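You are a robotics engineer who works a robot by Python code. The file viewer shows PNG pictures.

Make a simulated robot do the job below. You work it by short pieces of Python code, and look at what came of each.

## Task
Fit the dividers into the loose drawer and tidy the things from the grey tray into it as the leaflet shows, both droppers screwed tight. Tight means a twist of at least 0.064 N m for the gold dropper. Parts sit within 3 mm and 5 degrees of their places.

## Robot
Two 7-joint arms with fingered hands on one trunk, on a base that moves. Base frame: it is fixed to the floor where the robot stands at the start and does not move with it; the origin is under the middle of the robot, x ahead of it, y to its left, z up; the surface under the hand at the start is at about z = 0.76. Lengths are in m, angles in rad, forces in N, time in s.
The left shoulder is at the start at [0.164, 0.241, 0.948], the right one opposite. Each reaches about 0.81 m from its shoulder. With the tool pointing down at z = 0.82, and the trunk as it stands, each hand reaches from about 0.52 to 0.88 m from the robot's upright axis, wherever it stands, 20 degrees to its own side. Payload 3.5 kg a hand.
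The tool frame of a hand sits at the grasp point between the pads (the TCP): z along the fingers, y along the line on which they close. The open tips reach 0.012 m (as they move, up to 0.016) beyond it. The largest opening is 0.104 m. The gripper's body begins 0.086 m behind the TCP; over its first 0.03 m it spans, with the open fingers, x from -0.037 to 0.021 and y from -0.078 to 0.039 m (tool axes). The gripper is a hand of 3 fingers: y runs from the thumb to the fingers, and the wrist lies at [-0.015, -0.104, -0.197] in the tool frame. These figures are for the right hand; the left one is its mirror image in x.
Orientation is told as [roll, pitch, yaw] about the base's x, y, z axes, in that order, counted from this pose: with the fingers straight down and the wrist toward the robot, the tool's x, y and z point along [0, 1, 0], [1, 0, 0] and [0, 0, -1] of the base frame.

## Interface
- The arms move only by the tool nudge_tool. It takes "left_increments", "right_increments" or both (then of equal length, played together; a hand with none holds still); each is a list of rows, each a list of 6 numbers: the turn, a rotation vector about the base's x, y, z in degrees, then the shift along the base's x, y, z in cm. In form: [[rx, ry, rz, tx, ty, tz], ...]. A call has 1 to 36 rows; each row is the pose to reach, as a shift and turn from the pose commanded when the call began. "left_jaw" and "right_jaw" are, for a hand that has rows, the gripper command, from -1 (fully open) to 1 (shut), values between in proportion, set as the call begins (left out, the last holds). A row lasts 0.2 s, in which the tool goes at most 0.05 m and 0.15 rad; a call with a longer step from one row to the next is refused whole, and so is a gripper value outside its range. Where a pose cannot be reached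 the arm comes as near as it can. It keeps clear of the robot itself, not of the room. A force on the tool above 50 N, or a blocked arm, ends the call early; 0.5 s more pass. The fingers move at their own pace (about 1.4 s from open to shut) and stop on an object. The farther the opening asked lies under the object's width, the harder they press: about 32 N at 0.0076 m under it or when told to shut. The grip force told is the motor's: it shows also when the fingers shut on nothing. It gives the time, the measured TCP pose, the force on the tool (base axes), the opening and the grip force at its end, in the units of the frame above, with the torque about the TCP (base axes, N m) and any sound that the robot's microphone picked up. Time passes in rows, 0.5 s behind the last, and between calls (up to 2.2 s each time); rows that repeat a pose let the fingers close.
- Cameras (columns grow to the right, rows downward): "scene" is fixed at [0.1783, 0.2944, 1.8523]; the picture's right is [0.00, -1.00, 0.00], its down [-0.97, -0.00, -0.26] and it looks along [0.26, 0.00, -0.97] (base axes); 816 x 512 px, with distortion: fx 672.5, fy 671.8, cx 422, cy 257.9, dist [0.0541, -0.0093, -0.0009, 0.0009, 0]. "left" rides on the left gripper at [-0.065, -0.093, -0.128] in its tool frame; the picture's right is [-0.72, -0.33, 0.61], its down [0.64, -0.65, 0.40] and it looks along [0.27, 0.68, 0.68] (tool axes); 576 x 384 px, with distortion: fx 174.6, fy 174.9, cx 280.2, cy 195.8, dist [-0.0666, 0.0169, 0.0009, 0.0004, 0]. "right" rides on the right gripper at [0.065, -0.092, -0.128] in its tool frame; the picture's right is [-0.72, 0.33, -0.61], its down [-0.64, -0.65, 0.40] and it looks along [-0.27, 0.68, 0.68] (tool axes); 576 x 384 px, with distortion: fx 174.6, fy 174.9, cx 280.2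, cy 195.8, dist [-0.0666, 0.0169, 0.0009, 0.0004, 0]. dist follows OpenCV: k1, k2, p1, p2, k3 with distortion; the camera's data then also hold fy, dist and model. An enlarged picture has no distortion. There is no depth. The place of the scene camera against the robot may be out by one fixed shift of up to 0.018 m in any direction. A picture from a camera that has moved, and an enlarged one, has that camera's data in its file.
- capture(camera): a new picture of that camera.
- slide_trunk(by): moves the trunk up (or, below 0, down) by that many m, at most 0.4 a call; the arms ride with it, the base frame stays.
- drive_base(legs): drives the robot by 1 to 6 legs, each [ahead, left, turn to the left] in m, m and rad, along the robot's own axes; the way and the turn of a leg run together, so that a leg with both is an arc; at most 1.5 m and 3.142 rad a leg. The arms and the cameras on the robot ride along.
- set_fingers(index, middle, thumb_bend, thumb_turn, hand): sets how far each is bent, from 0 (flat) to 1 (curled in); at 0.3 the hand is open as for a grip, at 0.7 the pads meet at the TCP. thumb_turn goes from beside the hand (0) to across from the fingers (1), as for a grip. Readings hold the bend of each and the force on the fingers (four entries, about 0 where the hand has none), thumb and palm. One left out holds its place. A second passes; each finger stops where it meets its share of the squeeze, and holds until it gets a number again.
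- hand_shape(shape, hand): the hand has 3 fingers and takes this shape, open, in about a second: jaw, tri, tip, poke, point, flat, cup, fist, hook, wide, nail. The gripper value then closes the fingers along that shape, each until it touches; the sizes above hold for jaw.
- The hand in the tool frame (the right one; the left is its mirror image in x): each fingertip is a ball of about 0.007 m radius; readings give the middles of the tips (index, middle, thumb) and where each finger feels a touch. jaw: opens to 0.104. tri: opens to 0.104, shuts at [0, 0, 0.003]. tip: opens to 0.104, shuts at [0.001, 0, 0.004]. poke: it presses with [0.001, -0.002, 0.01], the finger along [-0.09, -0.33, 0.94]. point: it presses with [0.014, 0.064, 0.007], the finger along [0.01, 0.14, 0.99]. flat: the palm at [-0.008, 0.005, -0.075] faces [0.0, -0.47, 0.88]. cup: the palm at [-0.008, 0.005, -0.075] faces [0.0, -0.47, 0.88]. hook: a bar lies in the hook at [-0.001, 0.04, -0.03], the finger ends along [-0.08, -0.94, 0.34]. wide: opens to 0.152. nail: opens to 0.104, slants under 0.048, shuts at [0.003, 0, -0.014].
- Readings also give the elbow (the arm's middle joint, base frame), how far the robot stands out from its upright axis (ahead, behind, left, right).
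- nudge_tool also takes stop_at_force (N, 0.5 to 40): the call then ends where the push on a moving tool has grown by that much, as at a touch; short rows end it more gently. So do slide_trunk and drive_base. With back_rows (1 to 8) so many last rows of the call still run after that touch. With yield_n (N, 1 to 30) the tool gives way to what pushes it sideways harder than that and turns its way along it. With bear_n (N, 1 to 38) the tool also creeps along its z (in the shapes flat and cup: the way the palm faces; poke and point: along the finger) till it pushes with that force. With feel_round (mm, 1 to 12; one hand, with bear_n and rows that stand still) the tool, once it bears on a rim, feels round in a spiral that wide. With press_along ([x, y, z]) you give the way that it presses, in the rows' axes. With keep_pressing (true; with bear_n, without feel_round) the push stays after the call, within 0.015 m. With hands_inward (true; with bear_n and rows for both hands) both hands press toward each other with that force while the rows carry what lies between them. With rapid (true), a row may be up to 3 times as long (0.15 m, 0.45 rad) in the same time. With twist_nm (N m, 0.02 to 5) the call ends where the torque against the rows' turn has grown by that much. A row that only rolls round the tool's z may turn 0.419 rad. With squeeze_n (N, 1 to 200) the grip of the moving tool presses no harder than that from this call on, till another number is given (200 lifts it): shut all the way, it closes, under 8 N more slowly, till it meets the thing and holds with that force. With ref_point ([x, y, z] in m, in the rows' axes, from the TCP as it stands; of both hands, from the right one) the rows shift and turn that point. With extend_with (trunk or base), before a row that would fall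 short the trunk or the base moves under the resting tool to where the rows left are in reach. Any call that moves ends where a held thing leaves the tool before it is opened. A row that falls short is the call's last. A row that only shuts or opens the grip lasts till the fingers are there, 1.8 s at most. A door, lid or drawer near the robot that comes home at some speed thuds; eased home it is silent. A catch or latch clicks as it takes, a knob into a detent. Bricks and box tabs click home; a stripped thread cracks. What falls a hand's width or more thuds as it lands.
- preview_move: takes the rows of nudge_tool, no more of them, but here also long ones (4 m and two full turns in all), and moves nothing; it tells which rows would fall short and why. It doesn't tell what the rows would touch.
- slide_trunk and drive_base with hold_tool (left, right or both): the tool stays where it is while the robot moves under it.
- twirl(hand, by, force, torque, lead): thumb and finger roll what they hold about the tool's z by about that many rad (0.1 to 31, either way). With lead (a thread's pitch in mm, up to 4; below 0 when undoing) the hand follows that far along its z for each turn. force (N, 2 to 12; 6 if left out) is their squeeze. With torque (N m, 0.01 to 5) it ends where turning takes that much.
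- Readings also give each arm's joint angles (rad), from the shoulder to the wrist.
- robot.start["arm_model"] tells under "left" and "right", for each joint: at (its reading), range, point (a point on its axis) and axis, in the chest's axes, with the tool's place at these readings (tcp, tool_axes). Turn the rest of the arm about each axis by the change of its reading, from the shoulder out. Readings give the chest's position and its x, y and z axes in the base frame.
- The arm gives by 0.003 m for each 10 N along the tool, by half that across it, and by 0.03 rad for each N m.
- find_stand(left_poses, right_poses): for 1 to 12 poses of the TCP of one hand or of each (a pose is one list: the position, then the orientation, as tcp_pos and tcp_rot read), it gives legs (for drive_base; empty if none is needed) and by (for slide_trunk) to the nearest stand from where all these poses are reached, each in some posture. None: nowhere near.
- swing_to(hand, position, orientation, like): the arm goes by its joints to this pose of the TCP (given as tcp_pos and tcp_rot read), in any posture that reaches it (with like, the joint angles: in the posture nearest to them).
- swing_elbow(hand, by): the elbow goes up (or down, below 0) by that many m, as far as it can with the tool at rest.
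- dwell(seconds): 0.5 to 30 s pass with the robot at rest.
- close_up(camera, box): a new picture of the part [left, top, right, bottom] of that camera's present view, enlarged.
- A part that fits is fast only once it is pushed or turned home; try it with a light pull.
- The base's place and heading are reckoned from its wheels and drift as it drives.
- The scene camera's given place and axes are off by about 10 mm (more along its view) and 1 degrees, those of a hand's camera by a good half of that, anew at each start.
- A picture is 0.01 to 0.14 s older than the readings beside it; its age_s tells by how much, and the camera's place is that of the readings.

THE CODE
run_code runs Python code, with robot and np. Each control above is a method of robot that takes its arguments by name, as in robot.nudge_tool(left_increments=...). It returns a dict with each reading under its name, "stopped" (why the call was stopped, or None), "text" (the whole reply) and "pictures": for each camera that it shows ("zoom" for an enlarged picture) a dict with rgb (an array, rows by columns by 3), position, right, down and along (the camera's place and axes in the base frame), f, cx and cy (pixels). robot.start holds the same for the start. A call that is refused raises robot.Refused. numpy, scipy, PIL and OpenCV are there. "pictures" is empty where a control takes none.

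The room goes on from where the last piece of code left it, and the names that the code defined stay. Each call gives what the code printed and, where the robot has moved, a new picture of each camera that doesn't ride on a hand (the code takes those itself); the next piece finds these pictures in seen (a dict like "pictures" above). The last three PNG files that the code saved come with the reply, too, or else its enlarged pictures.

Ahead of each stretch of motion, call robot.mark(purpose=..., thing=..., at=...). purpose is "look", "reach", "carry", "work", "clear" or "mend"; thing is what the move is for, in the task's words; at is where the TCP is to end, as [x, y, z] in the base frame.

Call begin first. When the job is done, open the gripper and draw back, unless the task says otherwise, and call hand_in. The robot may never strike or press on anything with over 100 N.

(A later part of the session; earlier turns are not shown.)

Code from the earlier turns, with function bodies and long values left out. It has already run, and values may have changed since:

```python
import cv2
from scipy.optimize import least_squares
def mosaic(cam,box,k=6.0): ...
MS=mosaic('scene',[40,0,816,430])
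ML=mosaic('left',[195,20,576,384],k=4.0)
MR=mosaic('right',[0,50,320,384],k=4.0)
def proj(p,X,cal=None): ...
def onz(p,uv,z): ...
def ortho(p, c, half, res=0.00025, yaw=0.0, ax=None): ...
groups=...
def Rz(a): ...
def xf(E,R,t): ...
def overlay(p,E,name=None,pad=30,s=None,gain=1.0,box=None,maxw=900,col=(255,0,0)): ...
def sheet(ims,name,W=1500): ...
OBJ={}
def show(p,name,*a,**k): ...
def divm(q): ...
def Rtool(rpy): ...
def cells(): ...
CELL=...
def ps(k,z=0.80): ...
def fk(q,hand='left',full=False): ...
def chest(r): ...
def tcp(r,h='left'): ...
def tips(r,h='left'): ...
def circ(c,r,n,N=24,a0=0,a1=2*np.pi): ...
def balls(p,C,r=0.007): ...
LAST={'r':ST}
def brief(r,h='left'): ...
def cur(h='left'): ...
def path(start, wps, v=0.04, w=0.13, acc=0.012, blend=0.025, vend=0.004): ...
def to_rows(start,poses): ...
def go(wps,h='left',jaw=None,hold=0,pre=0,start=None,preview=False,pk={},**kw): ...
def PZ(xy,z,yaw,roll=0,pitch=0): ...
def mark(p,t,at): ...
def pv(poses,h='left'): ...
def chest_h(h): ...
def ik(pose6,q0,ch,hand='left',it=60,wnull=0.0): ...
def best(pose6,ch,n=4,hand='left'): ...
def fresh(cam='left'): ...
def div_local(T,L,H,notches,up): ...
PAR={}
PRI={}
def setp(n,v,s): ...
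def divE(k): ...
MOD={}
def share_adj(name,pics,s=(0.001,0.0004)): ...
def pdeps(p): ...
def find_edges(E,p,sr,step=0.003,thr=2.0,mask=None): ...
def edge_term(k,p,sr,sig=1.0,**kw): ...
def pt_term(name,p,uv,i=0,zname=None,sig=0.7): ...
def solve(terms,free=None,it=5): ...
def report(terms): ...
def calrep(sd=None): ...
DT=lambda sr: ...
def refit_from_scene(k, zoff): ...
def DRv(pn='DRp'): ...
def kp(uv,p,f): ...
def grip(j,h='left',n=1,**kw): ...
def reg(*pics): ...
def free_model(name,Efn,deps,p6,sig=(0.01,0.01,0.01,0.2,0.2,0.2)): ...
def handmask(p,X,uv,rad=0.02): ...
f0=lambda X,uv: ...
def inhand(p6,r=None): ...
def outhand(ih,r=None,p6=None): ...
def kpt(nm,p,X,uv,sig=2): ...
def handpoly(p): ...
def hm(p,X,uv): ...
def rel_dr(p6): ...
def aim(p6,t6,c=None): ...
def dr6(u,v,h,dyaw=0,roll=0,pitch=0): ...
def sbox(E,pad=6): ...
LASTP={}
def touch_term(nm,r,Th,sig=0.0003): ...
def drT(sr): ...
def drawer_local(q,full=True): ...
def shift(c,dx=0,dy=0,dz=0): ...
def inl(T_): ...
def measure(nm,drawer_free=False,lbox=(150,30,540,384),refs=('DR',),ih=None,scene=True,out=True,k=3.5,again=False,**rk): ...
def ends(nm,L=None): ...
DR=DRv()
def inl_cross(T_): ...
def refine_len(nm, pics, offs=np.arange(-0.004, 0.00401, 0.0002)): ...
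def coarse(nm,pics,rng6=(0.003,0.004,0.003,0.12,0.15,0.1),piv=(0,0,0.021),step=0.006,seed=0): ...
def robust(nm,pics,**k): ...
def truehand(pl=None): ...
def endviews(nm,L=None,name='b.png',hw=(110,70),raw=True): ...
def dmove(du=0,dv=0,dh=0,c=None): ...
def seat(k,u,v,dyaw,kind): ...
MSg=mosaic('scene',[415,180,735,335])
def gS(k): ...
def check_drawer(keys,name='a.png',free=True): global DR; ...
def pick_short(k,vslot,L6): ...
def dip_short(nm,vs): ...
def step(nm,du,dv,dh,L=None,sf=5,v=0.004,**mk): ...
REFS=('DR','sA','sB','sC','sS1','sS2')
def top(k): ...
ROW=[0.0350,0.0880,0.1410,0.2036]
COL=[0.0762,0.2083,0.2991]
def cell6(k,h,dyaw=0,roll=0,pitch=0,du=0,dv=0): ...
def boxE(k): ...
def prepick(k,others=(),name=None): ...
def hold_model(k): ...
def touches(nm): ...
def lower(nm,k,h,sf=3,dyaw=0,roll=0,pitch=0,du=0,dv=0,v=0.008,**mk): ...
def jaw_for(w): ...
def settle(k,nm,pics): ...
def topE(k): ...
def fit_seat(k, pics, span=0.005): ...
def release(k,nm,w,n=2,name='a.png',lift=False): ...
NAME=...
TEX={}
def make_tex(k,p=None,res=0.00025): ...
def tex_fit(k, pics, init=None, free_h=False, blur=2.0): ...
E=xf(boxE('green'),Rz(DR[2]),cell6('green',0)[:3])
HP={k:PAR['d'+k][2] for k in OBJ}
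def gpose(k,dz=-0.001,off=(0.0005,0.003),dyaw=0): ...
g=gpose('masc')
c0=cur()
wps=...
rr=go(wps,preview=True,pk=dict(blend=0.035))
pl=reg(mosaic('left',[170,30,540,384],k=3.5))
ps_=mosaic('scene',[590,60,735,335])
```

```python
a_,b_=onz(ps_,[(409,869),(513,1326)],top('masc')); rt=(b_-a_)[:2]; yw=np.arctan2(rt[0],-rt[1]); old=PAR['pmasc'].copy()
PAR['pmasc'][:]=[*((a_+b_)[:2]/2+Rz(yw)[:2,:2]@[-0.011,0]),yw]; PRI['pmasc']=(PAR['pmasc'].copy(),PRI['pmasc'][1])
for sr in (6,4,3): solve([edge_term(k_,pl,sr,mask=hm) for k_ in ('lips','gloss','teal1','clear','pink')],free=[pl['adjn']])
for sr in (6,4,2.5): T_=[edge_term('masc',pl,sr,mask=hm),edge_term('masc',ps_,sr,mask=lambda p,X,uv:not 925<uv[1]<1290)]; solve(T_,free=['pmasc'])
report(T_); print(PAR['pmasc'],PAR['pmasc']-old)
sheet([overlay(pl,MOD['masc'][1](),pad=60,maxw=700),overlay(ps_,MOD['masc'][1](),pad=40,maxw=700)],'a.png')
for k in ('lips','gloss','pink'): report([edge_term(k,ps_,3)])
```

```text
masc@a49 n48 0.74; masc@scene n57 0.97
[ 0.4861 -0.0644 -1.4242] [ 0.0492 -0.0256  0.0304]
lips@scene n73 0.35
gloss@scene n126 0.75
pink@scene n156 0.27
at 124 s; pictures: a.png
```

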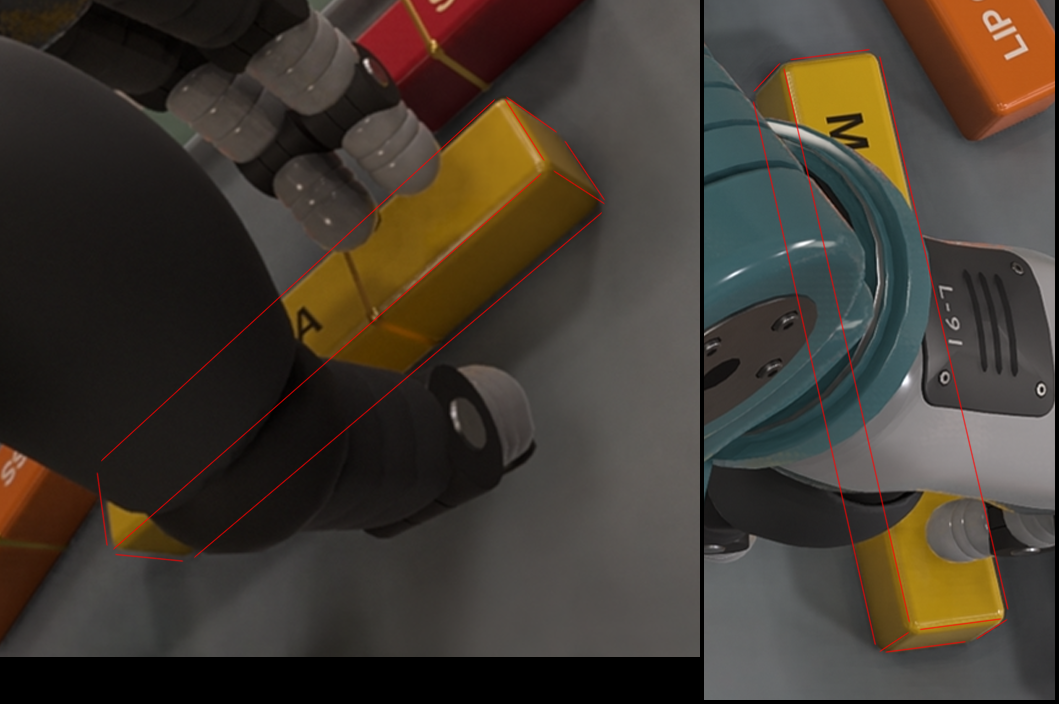

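```python
def med(T_): return [float(np.median(np.abs(t['f']()))) if t else 9 for t in T_]
def verify(k):
    # has the thing stayed where it was? match its print and outline in a fresh hand picture
    pl=LASTP['pre']; t=edge_term(k,pl,3,mask=hm); t2=edge_term(k,pl,12,mask=hm)
    ok=t is not None and len(t['f']())>0.6*len(t2['f']()) and np.median(np.abs(t['f']()))<1.6
    print('  stayed:',ok); return ok
def prepick(k,others=(),name=None):
    pl=reg(mosaic('left',[190,60,540,384],k=3.5)); LASTP['pre']=pl
    for sr in (6,4,3): T_=[edge_term(k_,pl,sr,mask=hm) for k_ in (k,)+tuple(others)]; solve(T_,free=[pl['adjn']])
    report(T_); th=truehand(pl); print('  true-read mm',((th-cur())*1000).round(1))
    if name: overlay(pl,MOD[k][1]()+balls(pl,tips(LAST['r'])),name,pad=120,maxw=700,gain=1.3)
    return th
def carry(k,nm,mids,h=0.058,dyaw=0,lift=0.05,**mk):
    c0=cur(); h6=aim(PAR[nm],cell6(k,h,dyaw))
    mark('carry',NAME[k],aim(PAR[nm],cell6(k,0.0,dyaw)))
    wps=[(shift(c0,dz=0.015),0.012),shift(c0,dz=lift)]+mids(c0,h6)+[shift(h6,dy=-0.025,dz=0.015),h6]
    rr=go(wps,preview=True,pk=dict(blend=0.03))
    if 'every row' not in rr['text']: return False
    r=go(wps,pk=dict(blend=0.03))
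    mk.setdefault('rng6',(0.003,0.004,0.003,0.08,0.1,0.08)); mk.setdefault('piv',(0,0,PAR['d'+k][2]-0.004))
    measure(nm,refs=REFS,**mk); touches(nm); return True
g=gpose('masc'); r=go([shift(g,dz=0.022)],start=truehand(pl))
th=prepick('masc',('teal1','lips','gloss'),'b.png')
if verify('masc'):
    r=go([g],start=th,pk=dict(v=0.012))
    r=grip(0.9,n=2,squeeze_n=9)
    nm=hold_model('masc')
    if r['left_grip_width']>0.015: carry('masc',nm,lambda c0,h6:[PZ([0.46,0.28],0.878,np.radians(-30))],lift=0.075)
```

```text
4 rows t 125.1 stop None | pos [0.488, -0.0609, 0.8121] rot [ -0.06   0.23 -82.1 ] F [0.1, -0.7, 0.0] M [-0.03, -0.03, 0.03] w 0.0378 gf 0.0 ff [0.1, 0.0, 0.1, 0.0, 0.0, 0.0]
    left joints allow a turn about the tool's z of: [0.698, -2.094]
    off target mm [-1.1  3.6 -0. ] deg [-0.06  0.23 -0.5 ] q [1.026, 0.136, -1.199, 1.19, 1.218, -0.984, -0.606]
masc@a50 n55 0.76; teal1@a50 n107 0.53; lips@a50 n70 1.37; gloss@a50 n33 1.30
  true-read mm [ 0.8  0.6  0.6  1.9 -1.8 -0.1]
  stayed: False
at 125 s; pictures: scene, b.png
```

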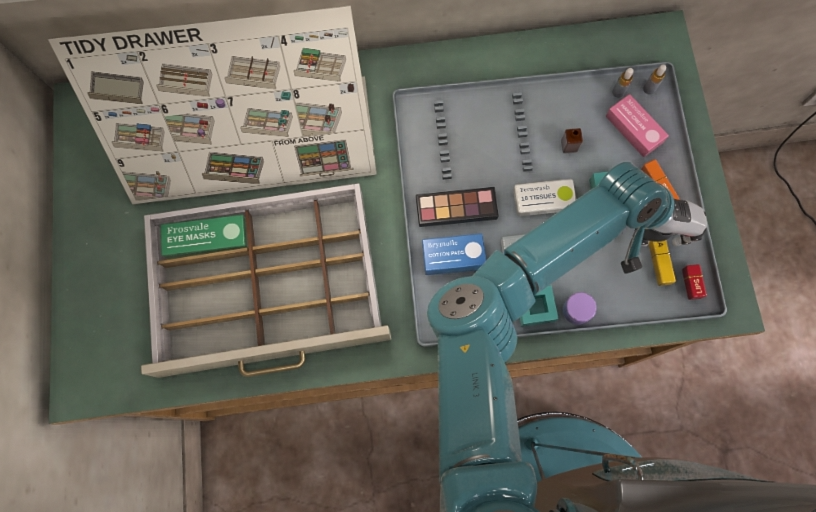

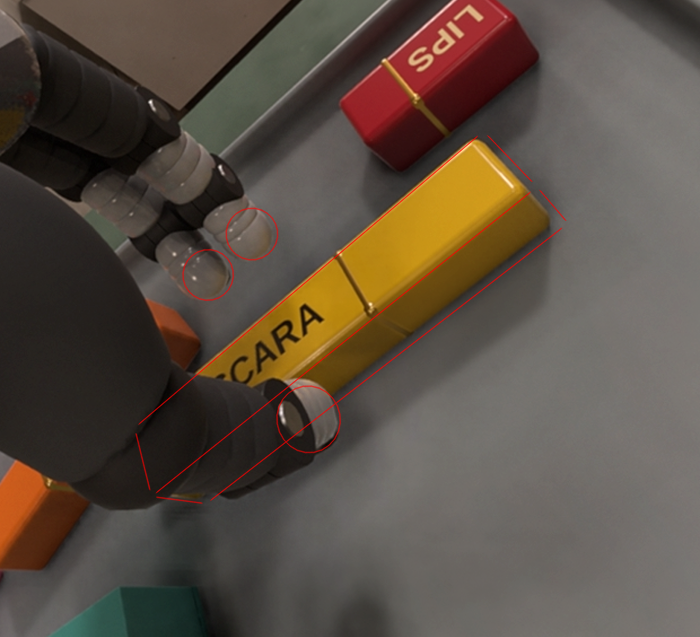

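```python
p2=LASTP['pre']; old=PAR['pmasc'].copy()
for sr in (12,8,4,3): T_=[edge_term('masc',p2,sr,mask=hm)]; solve(T_,free=['pmasc'])
print(PAR['pmasc']-old); report(T_)
overlay(p2,MOD['masc'][1](),'b.png',pad=120,maxw=700)
g=gpose('masc')
r=go([g],start=th,pk=dict(v=0.012))
r=grip(0.9,n=2,squeeze_n=9)
nm=hold_model('masc')
if r['left_grip_width']>0.015: carry('masc',nm,lambda c0,h6:[PZ([0.46,0.28],0.878,np.radians(-30))],lift=0.075)
```

```text
[ 0.0021 -0.0014 -0.0048]
masc@a50 n76 0.50
3 rows t 126.1 stop None | pos [0.491, -0.0674, 0.7889] rot [  0.    -0.29 -81.76] F [0.0, 0.1, 0.0] M [-0.02, 0.01, 0.01] w 0.0378 gf 0.1 ff [0.1, 0.0, 0.0, 0.0, 0.1, 0.0]
    left joints allow a turn about the tool's z of: [0.524, -1.92]
    off target mm [-0.2 -1.5 -1.2] deg [ 0.   -0.29  0.12] q [1.0, 0.087, -1.197, 1.086, 1.225, -0.934, -0.672]
t 127.2 stop None | pos [0.4913, -0.0674, 0.7877] rot [ -0.06  -0.34 -81.53] F [0.4, -0.4, 0.7] M [0.01, 0.01, -0.03] w 0.0202 gf 9.3 ff [4.8, 2.5, 0.1, 0.0, 7.4, 0.0]
    left_mean force: [0.26, 0.26, 0.39] / left_touch: [[-0.0055, 0.0099, 0.0035], [0.011, 0.0102, 0.0041], [-0.0002, -0.0132, 0.0035]] / right_mean force: [0.09, -0.07, 0.17] / left joints allow a turn about the tool's z of: [0.524, -1.92]
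    tips [[-0.0057, 0.0156, 0.0045], [0.0106, 0.0159, 0.0038], [0.0002, -0.0178, 0.0023]]
24 rows: every row is in reach

24 rows t 132.5 stop None | pos [0.4357, 0.6776, 0.8517] rot [ 0.   0.  10.2] F [0.2, 0.8, -0.3] M [0.0, 0.01, -0.01] w 0.0185 gf 9.6 ff [5.1, 3.1, 0.0, 0.0, 8.2, 0.0]
    left_touch: [[-0.0054, 0.0096, 0.0041], [0.0112, 0.0097, 0.0042], [0.0, -0.0133, 0.0035]] / left joints allow a turn about the tool's z of: [0.349, 0.0]
    off target mm [-0.7  0.9  2.6] deg [ 0.06  0.34 -0.17] q [0.541, 1.379, -0.784, 1.005, 1.929, -0.578, -0.497]
  coarse [np.float64(111.0), np.float64(111.0), np.float64(111.0)] of 194 shift [ 0.  -0.4 -1.6] [-0.9 -3.7  0.8]
fmasc@a51 n82 0.78; DR@a51 n470 0.50; sA@a51 n227 0.19; sB@a51 n279 0.29; sC@a51 n123 0.42; sS1@a51 n230 0.48; sS2@a51 n136 0.26; fmasc@scene n106 0.77
  u,v,h,roll,pitch,yaw [87.51 76.1  59.21 -1.56 -3.63  0.57] sd [0.08 0.11 0.19 2.57 3.22 1.13] adj [-2.8 -0.3 -2.4  1.2 -0.  -0. ]
  tips in thing [[18.5, -3.5, 15.5], [18.3, 13.1, 16.9], [-14.7, 2.5, 19.9]] touch [[12.5, -3.2, 16.3], [12.7, 13.4, 16.5], [-10.3, 2.3, 18.4]]
  tips in drawer [[70.0, 79.0, 75.9], [70.4, 62.4, 76.8], [103.5, 73.2, 78.1]]
at 132 s; pictures: scene, b.png, a.png
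```

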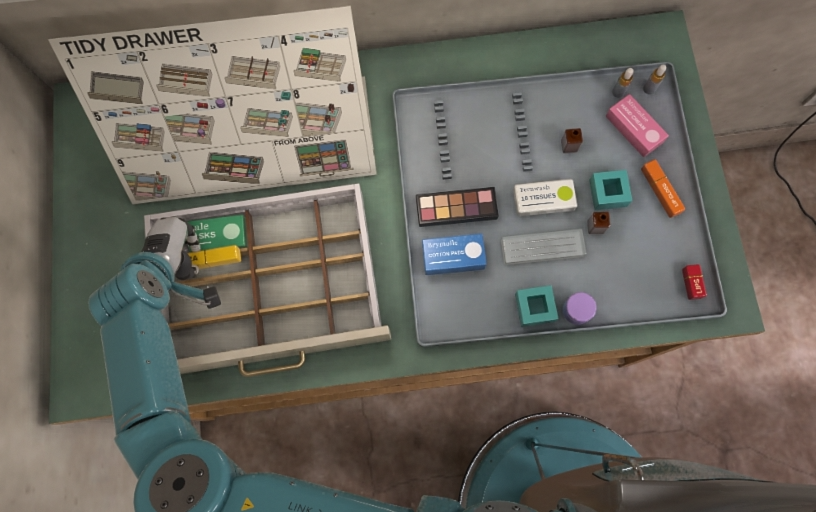

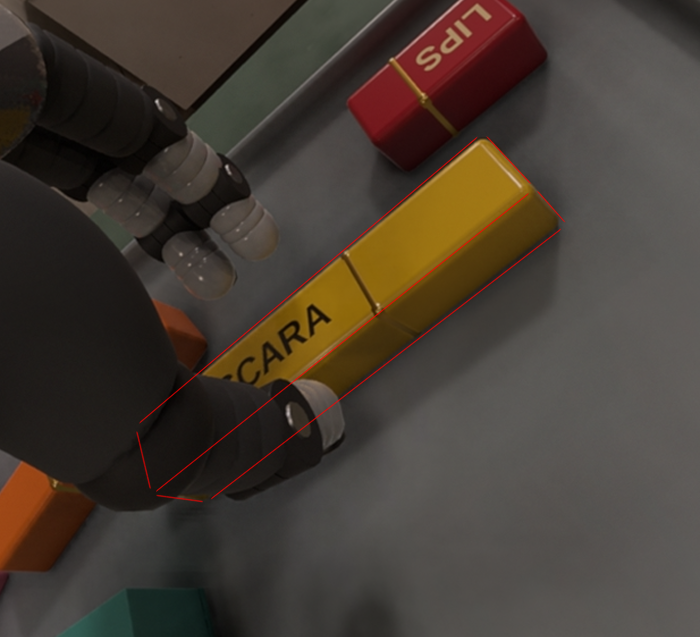

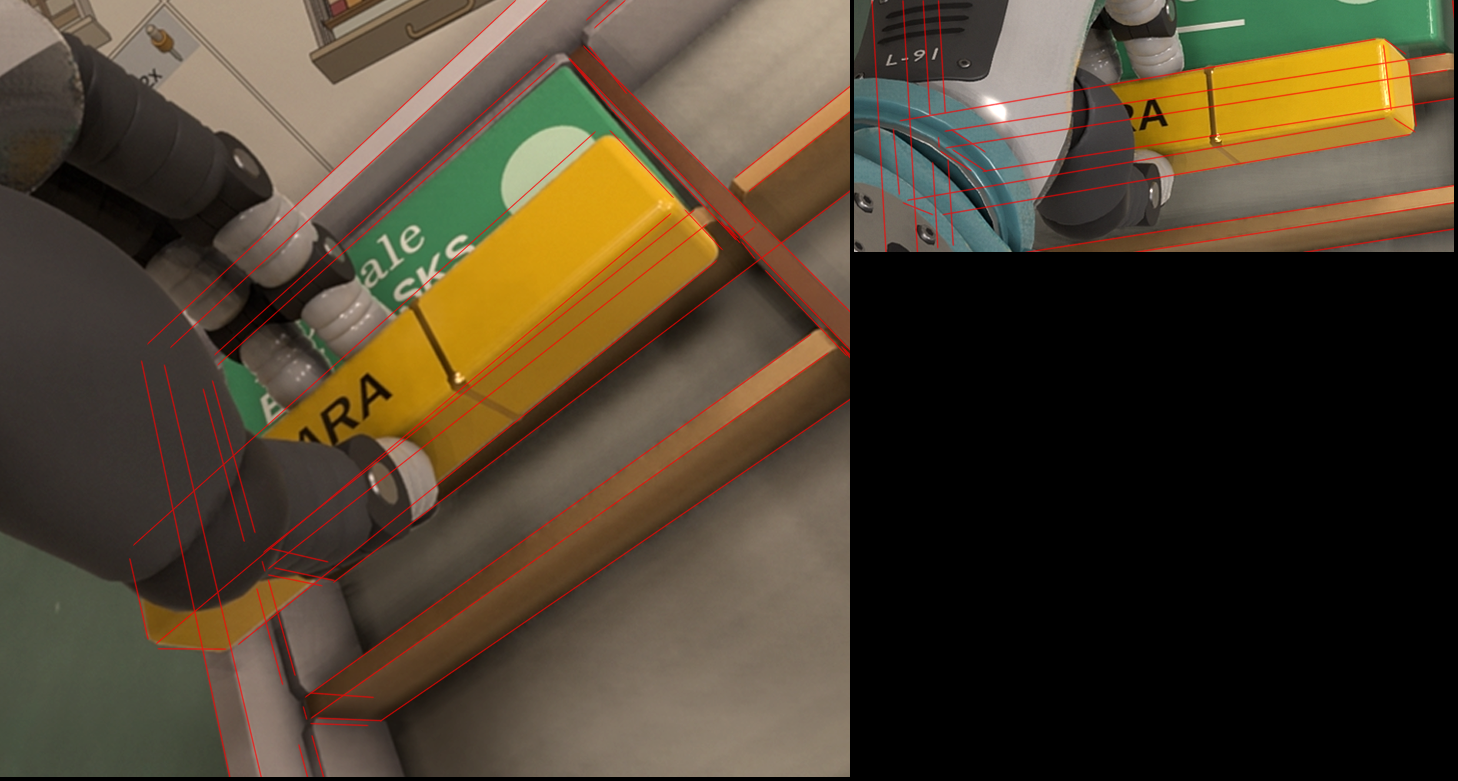

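```python
import inspect
print(nm, cur(), LAST['r'].keys())
```

```text
fmasc [0.4357 0.6776 0.8517 0.     0.     0.178 ] dict_keys(['stopped', 'text', 't', 'left_tcp_pos', 'left_tcp_rot', 'left_wrist_force', 'left_moment', 'left_grip_width', 'left_grasp_force', 'left_shape', 'left_bend', 'left_finger forces', 'left_fingertips', 'left_touch', 'left_joint angles', 'left_elbow', 'right_tcp_pos', 'right_tcp_rot', 'right_wrist_force', 'right_moment', 'right_grip_width', 'right_grasp_force', 'right_shape', 'right_bend', 'right_finger forces', 'right_fingertips', 'right_joint angles', 'right_elbow', "left joints allow a turn about the tool's z of", 'trunk travel left (down, up)', 'robot x, y, heading', 'stands out', 'chest position', 'chest axes', 'pictures'])
at 132 s; pictures: none, as the robot has not moved
```

```python
p=fresh('scene'); show(p,'s0.png',s=1.8)
measure(nm,refs=REFS,rng6=(0.002,0.002,0.002,0.05,0.08,0.05),piv=(0,0,0.019)); touches(nm)
```

```text
coarse [np.float64(110.3), np.float64(110.3), np.float64(110.3)] of 197 shift [ 0.1  0.  -0.4] [0.6 0.2 0.2]
fmasc@a52 n80 0.74; DR@a52 n473 0.51; sA@a52 n228 0.20; sB@a52 n276 0.27; sC@a52 n125 0.45; sS1@a52 n232 0.47; sS2@a52 n133 0.23; fmasc@scene n107 0.82
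  u,v,h,roll,pitch,yaw [87.45 76.06 59.18 -1.52 -3.65  0.57] sd [0.09 0.11 0.19 2.57 3.34 1.17] adj [-2.9 -0.3 -2.5  1.2 -0.  -0. ]
  tips in thing [[18.4, -3.5, 15.5], [18.3, 13.1, 16.9], [-14.8, 2.5, 19.9]] touch [[12.4, -3.2, 16.3], [12.6, 13.4, 16.5], [-10.3, 2.3, 18.5]]
  tips in drawer [[70.0, 79.0, 75.9], [70.4, 62.4, 76.8], [103.5, 73.2, 78.1]]
at 132 s; pictures: s0.png, a.png
```

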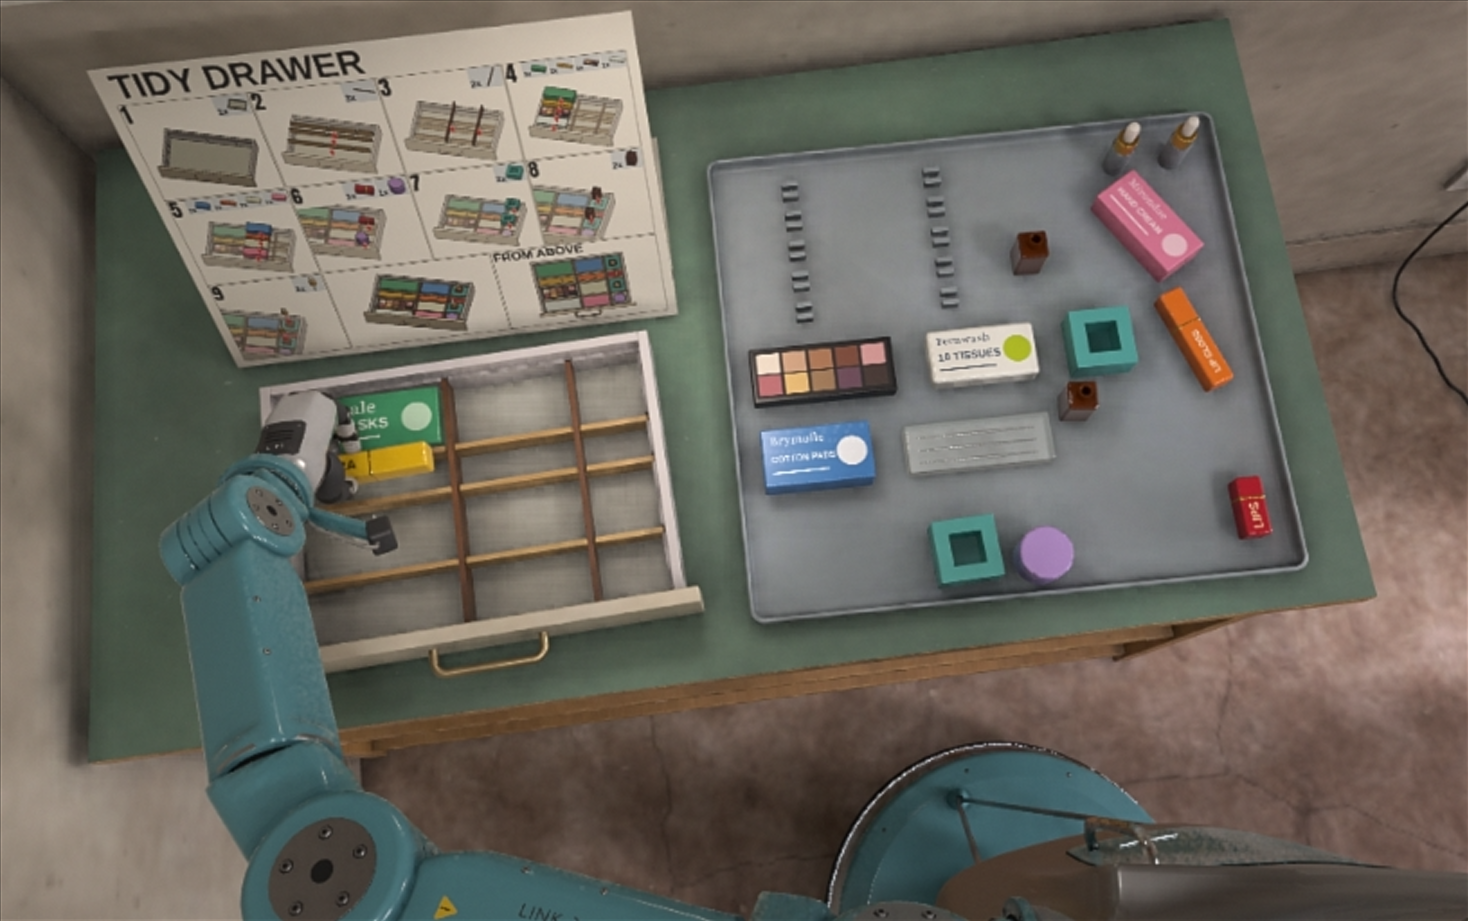

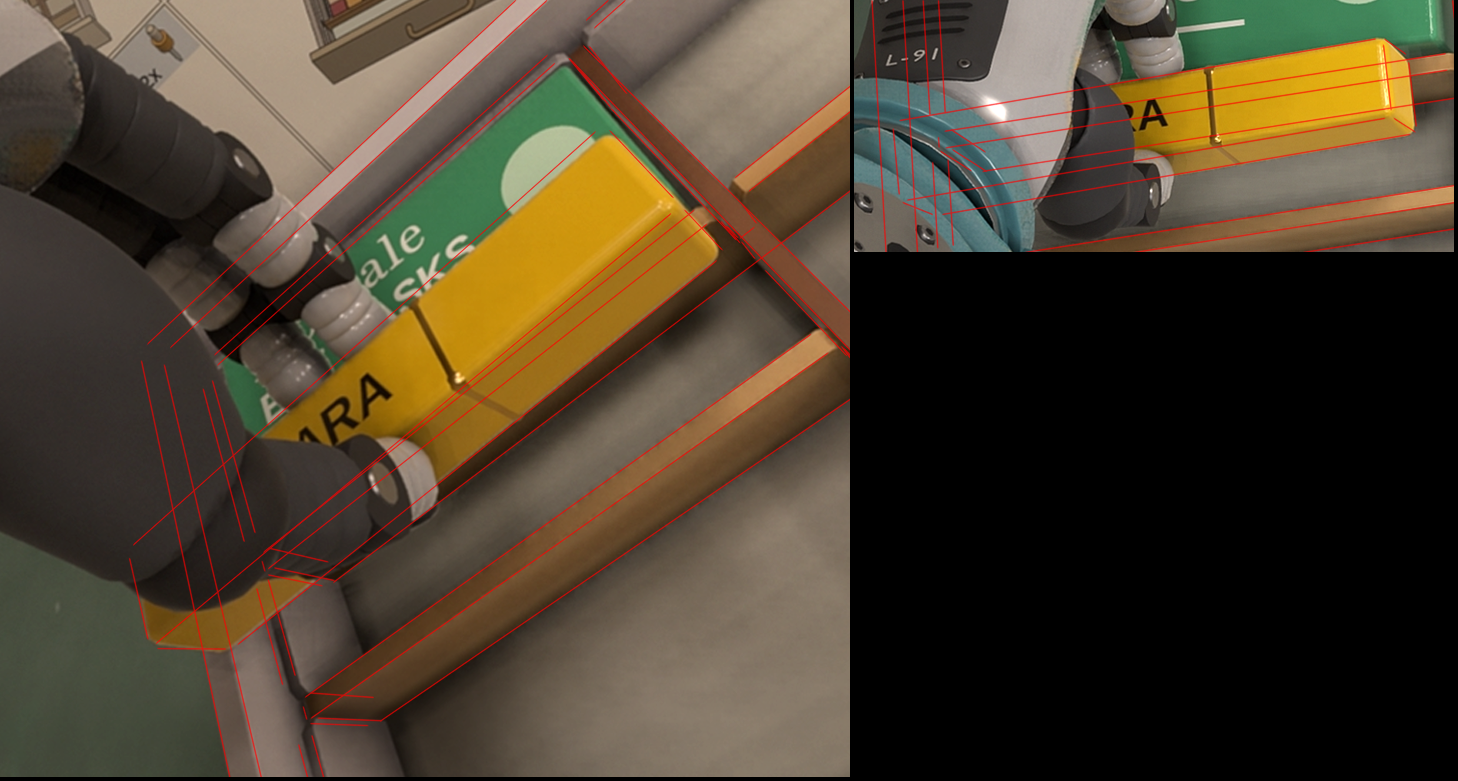

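```python
print(PAR['dmasc'], LAST['r']['left_grip_width'], LAST['r']['left_bend'])
mark('carry',NAME['masc'],aim(PAR[nm],cell6('masc',0.02)))
r=lower(nm,'masc',0.020,dyaw=np.radians(0.8),pitch=np.radians(-2.5),du=0.0007)
```

```text
[0.022  0.1334 0.0231] 0.0185 [0.64, 0.64, 0.62, 1.0]
6 rows t 134.5 stop None | pos [0.4345, 0.676, 0.8114] rot [ 1.38  1.2  10.54] F [0.5, -0.4, 0.3] M [0.02, 0.0, 0.02] w 0.0173 gf 8.7 ff [4.1, 3.5, 0.0, 0.0, 7.7, 0.0]
    left_touch: [[-0.0062, 0.0082, 0.0033], [0.0106, 0.0101, 0.0034], [0.0009, -0.0129, 0.0029]] / left joints allow a turn about the tool's z of: [0.349, 0.0]
    off target mm [-0.5 -0.8 -1.2] deg [-0.14  0.05  0.01] q [0.597, 1.292, -0.874, 0.904, 1.927, -0.538, -0.548]
  coarse [np.float64(95.4), np.float64(95.4), np.float64(95.2)] of 196 shift [-2.1  2.   0.8] [-0.2  0.3 -1. ]
fmasc@a53 n58 0.78; DR@a53 n367 0.49; sA@a53 n185 0.14; sB@a53 n256 0.24; sC@a53 n124 0.53; sS1@a53 n182 0.48; sS2@a53 n114 0.16; fmasc@scene n87 0.69
  u,v,h,roll,pitch,yaw [91.36 74.98 19.93 -0.37 -2.86 -0.33] sd [0.08 0.11 0.22 3.27 3.39 1.34] adj [-0.7  0.2 -0.6  0.2  0.6  0.1]
  tips in thing [[19.1, -3.7, 15.1], [20.6, 13.0, 15.7], [-13.4, 2.0, 18.4]] touch [[13.8, -4.2, 16.0], [15.4, 12.6, 16.2], [-7.4, 2.5, 18.0]]
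  tips in drawer [[73.0, 78.7, 36.0], [71.5, 62.0, 36.6], [105.7, 72.7, 37.6]]
want 88.0 76.2 asked [ -0.7  -0.8 -39.1  26.4  20.2   5.8] real [ -1.    0.  -40.2  25.   18.2   5.5]
at 135 s; pictures: scene, a.png
```

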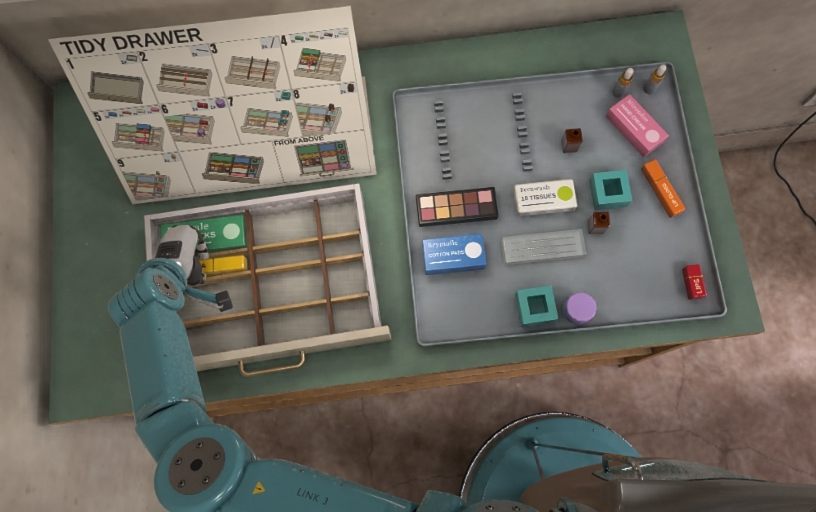

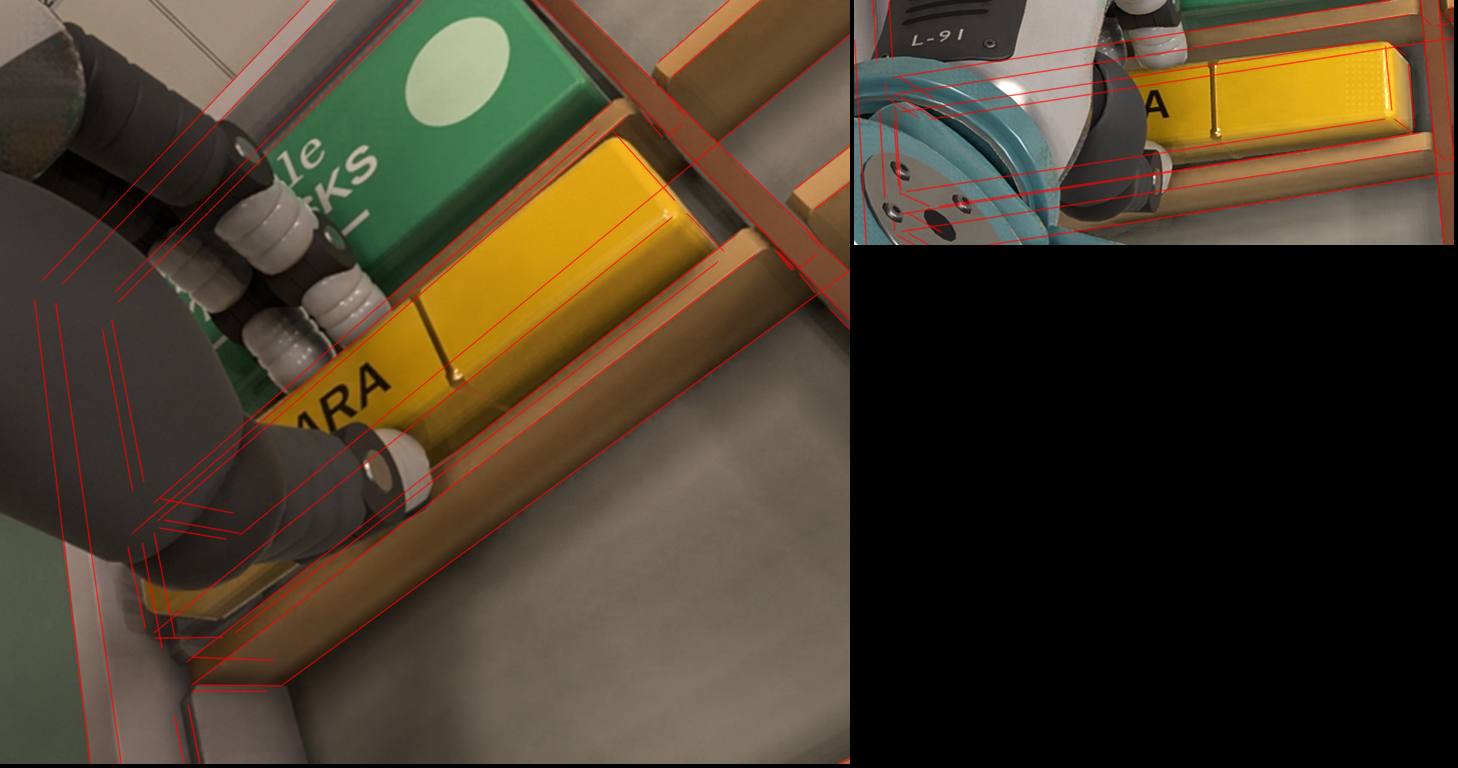

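```python
release('masc',nm,0.028)
x=tex_fit('masc',[LASTP['l']])
```

```text
t 135.9 stop None | pos [0.4342, 0.6761, 0.8114] rot [ 1.38  1.09 10.54] F [-0.9, 0.7, 0.5] M [0.0, 0.02, -0.02] w 0.0266 gf 0.1 ff [0.0, 0.9, 0.0, 0.1, 0.0, 0.0]
    left_mean force: [-0.19, 0.2, 0.11] / left_touch: [-, [0.0103, 0.0281, 0.007], -] / right_mean force: [-0.16, -0.03, -0.16] / left joints allow a turn about the tool's z of: [0.349, 0.0]
    tips [[-0.0059, 0.0187, 0.0038], [0.0109, 0.0203, 0.0037], [0.0002, -0.0226, 0.0026]]
  masc off its place: du -2.4 dv -2.8 mm, 0.8 deg
  masc by print (left): du -3.0 dv -2.8 mm, -0.0 deg, dh 0.0
at 136 s; pictures: scene, a.png
```

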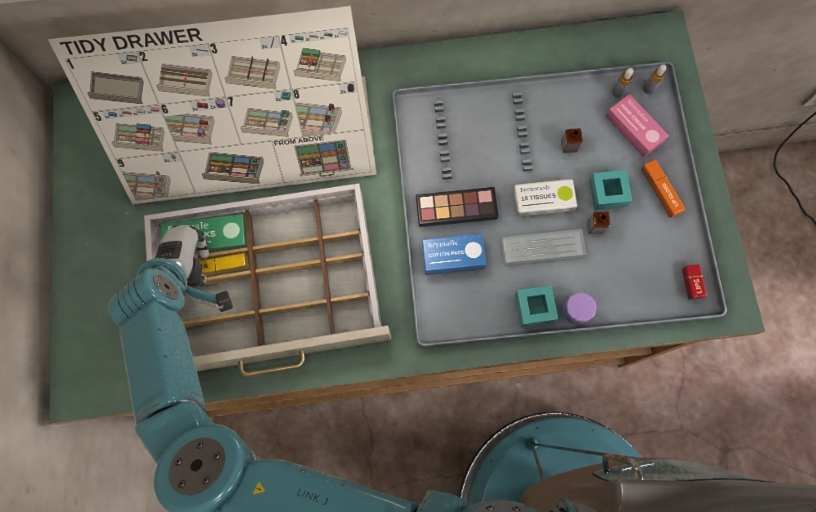

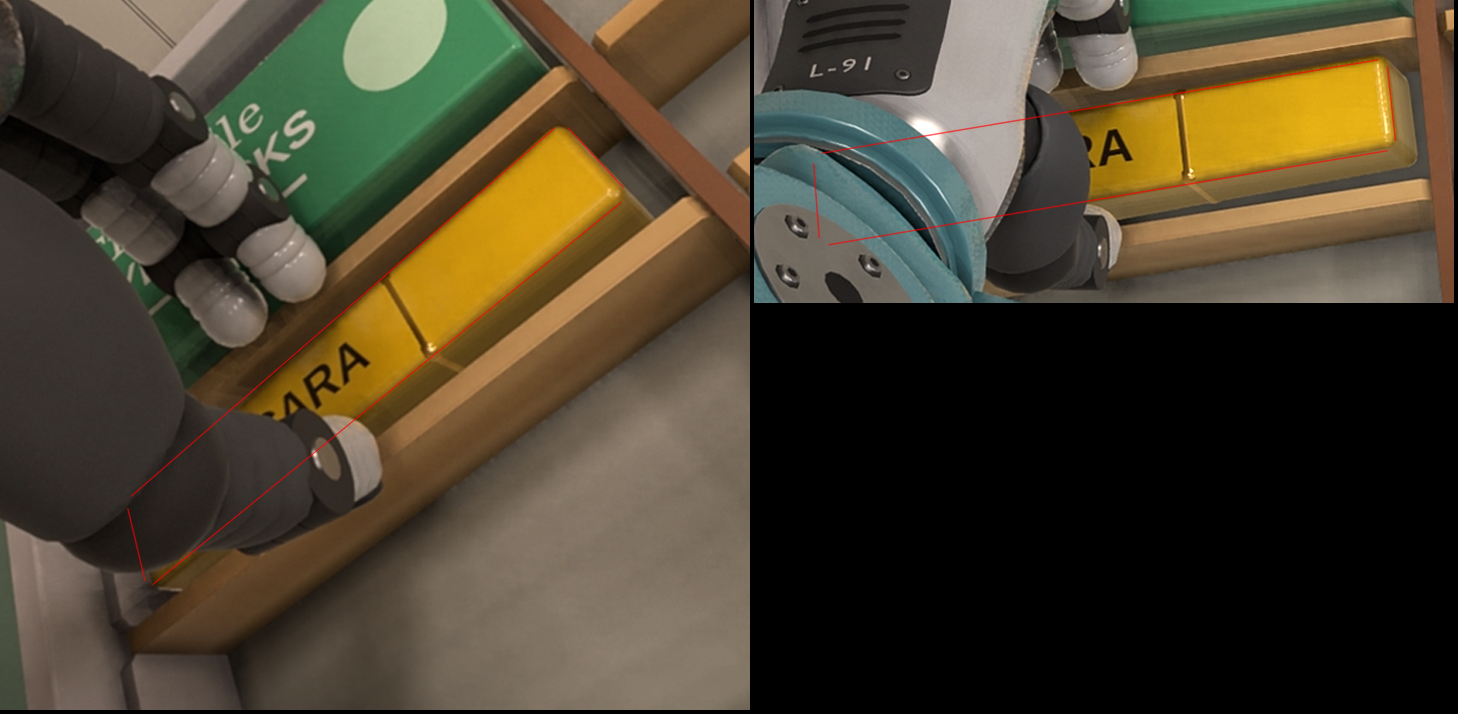

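```python
ps_=mosaic('scene',[150,205,265,295])
print(PAR['sgreen'],PAR['smasc'])
xg=tex_fit('green',[LASTP['l']]); xg2=tex_fit('green',[ps_])
xm=tex_fit('masc',[ps_]); xm2=tex_fit('masc',[LASTP['l'],ps_])
th=truehand(); print(rel_dr(th), rel_dr(cur()))
r=LAST['r']; print([rel_dr(np.r_[x,0,0,0])[:3].round(1).tolist() for x in np.array(r['left_fingertips'])@Rtool(th[3:]).T+th[:3]])
show(ps_,'b.png',s=1.3,gain=1.3)
```

```text
[ 0.035   0.0781 -0.0332] [0.0856 0.0734 0.0131]
  green by print (left): du -1.1 dv 2.2 mm, -2.2 deg, dh 0.0
  green by print (scene): du -1.5 dv 2.0 mm, -2.2 deg, dh 0.0
  masc by print (scene): du -2.0 dv -3.4 mm, 2.0 deg, dh 0.0
  masc by print (left+scene): du -2.4 dv -3.5 mm, 1.1 deg, dh 0.0
[86.84 73.15 40.3   1.24  0.98  0.49] [88.26 73.49 39.98  1.38  1.09  0.52]
[[68.2, 78.8, 36.0], [66.7, 62.0, 36.5], [109.5, 73.1, 38.1]]
at 136 s; pictures: b.png
```

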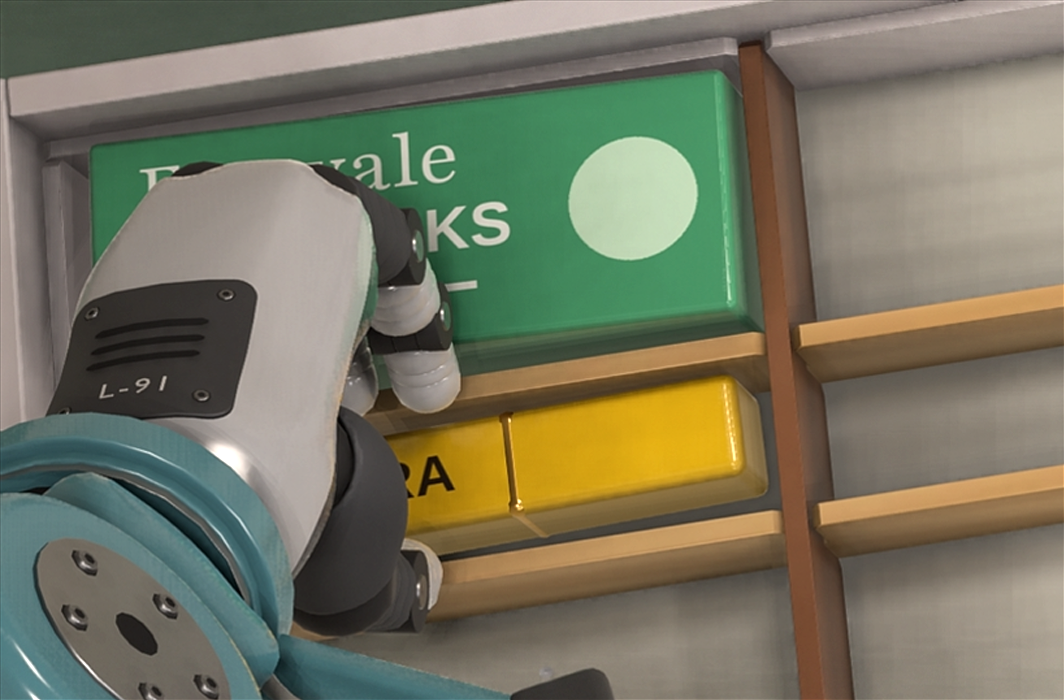

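```python
def tips_dr(th=None,r=None):
    th=truehand() if th is None else th; r=r or LAST['r']
    return np.array([rel_dr(np.r_[x,0,0,0])[:3] for x in np.array(r['left_fingertips'])@Rtool(th[3:]).T+th[:3]])
def drag(du,dv,N=3,pre=4,n=4,post=1,dyaw=0,ref=None):
    R=Rz(DR[2]); d=R@[-du,-dv,0]
    rows=[[0]*6]*pre+[[0,0,float(np.degrees(dyaw)*f),float(d[0]*100*f),float(d[1]*100*f),0] for f in (np.arange(1,n+1)/n).tolist()+[1]*post]
    kw={} if ref is None else dict(ref_point=[float(a) for a in ref])
    r=robot.nudge_tool(left_increments=rows,bear_n=N,**kw); brief(r); print('   tips',r['left_fingertips']); return r
def look(keys,name='a.png',scene=True,lbox=[150,30,540,384]):
    pl=reg(mosaic('left',list(lbox),k=3.5)); LASTP['l']=pl
    for sr in (5,3): solve([edge_term(k_,pl,sr,mask=hm,thr=1.5) for k_ in REFS],free=[pl['adjn']])
    ims=[]; 
    for k in keys:
        x=tex_fit(k,[pl]); PAR['s'+k][:]=x[:3]
    E=sum([topE(k) for k in keys],[]); ims.append(overlay(pl,E,pad=90,maxw=750,gain=1.3))
    if scene:
        ps_=mosaic('scene',sbox(E,10)); LASTP['s']=ps_
        for k in keys: tex_fit(k,[ps_])
        ims.append(overlay(ps_,E,pad=50,maxw=700,gain=1.3))
    print('  tips in drawer',tips_dr().round(1).tolist()); sheet(ims,name)
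t=tips_dr(); f=t[:2].mean(0); print(f)
d=(np.array([83.5,73.0,23.1+7+1.8])-f)/1000
mark('mend',NAME['masc'],dmove(*d))
r=go([dmove(d[0]*0.85,d[1]*0.85,0.0003),dmove(*d)],pk=dict(v=0.008,blend=0.003,vend=0.002),stop_at_force=3)
look(['masc'])
```

```text
[67.43 70.4  36.27]
3 rows t 137.2 stop None | pos [0.42, 0.6715, 0.8082] rot [ 1.38  1.09 10.54] F [-0.7, -0.8, -0.8] M [0.02, -0.04, 0.02] w 0.027 gf 0.0 ff [0.0, 0.1, 0.0, 0.0, 0.0, 0.0]
    left joints allow a turn about the tool's z of: [0.349, 0.0]
    off target mm [1.2 0.8 1.2] deg [0. 0. 0.] q [0.508, 1.353, -0.876, 1.002, 1.976, -0.468, -0.524]
  masc by print (left): du -2.2 dv -3.3 mm, 1.2 deg, dh 0.0
  masc by print (scene): du -0.3 dv -3.0 mm, 4.2 deg, dh 0.0
  tips in drawer [[81.3, 81.5, 32.4], [81.3, 64.0, 32.3], [124.8, 76.0, 33.9]]
at 137 s; pictures: scene, a.png
```

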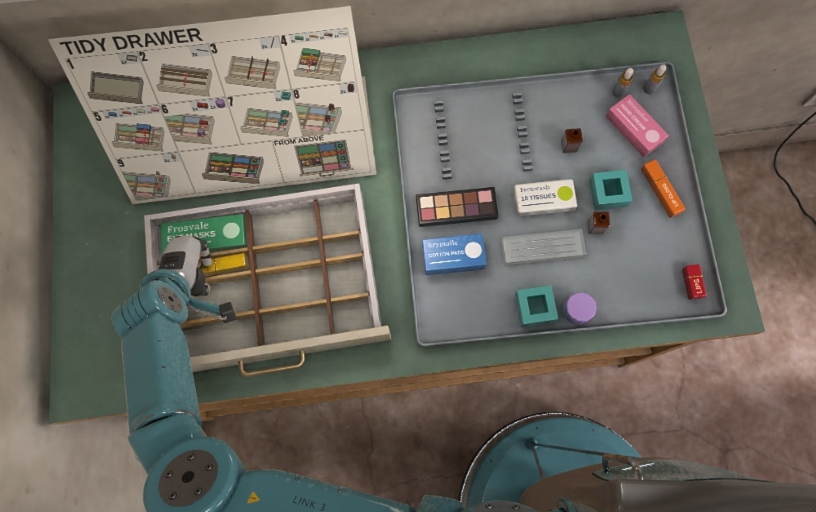

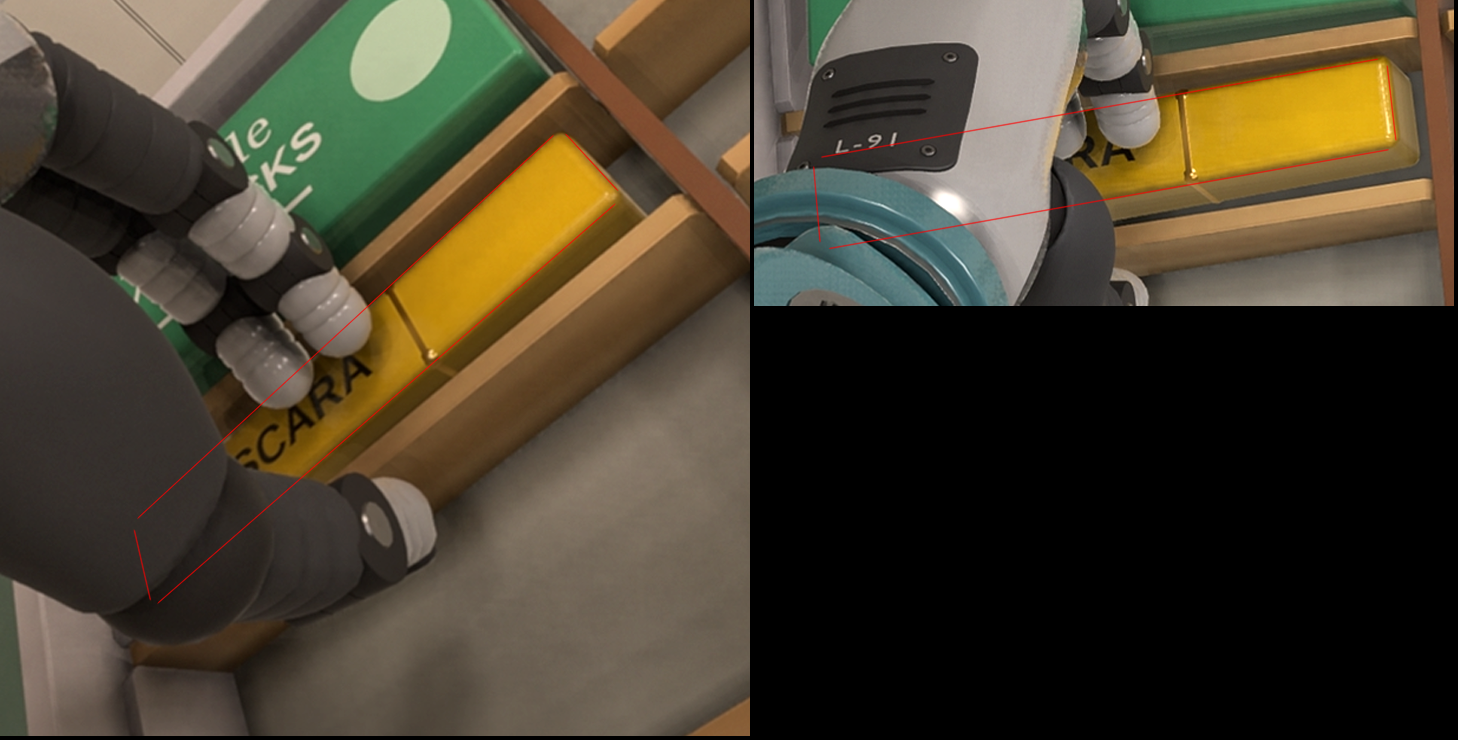

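```python
mark('mend',NAME['masc'],dmove(0.0025,0.0035,-0.002))
r=drag(0.0025,0.0035)
look(['masc'])
```

```text
t 139.2 stop None | pos [0.4175, 0.6683, 0.8038] rot [ 1.32  0.92 10.6 ] F [-0.2, 1.1, 4.2] M [-0.04, -0.11, 0.0] w 0.0282 gf 0.0 ff [3.2, 0.0, 0.0, 0.0, 0.1, 0.0]
    left_touch: [[-0.0098, 0.0211, 0.012], -, -] / left joints allow a turn about the tool's z of: [0.524, 0.0]
   tips [[-0.0058, 0.0201, 0.0042], [0.0111, 0.0206, 0.0031], [-0.0003, -0.0223, 0.0036]]
  masc by print (left): du -0.6 dv -1.9 mm, 1.7 deg, dh 0.0
  masc by print (scene): du 1.8 dv -0.9 mm, 5.5 deg, dh 0.0
  tips in drawer [[85.0, 84.6, 28.1], [84.7, 67.7, 29.5], [127.4, 79.5, 29.4]]
at 139 s; pictures: scene, a.png
```

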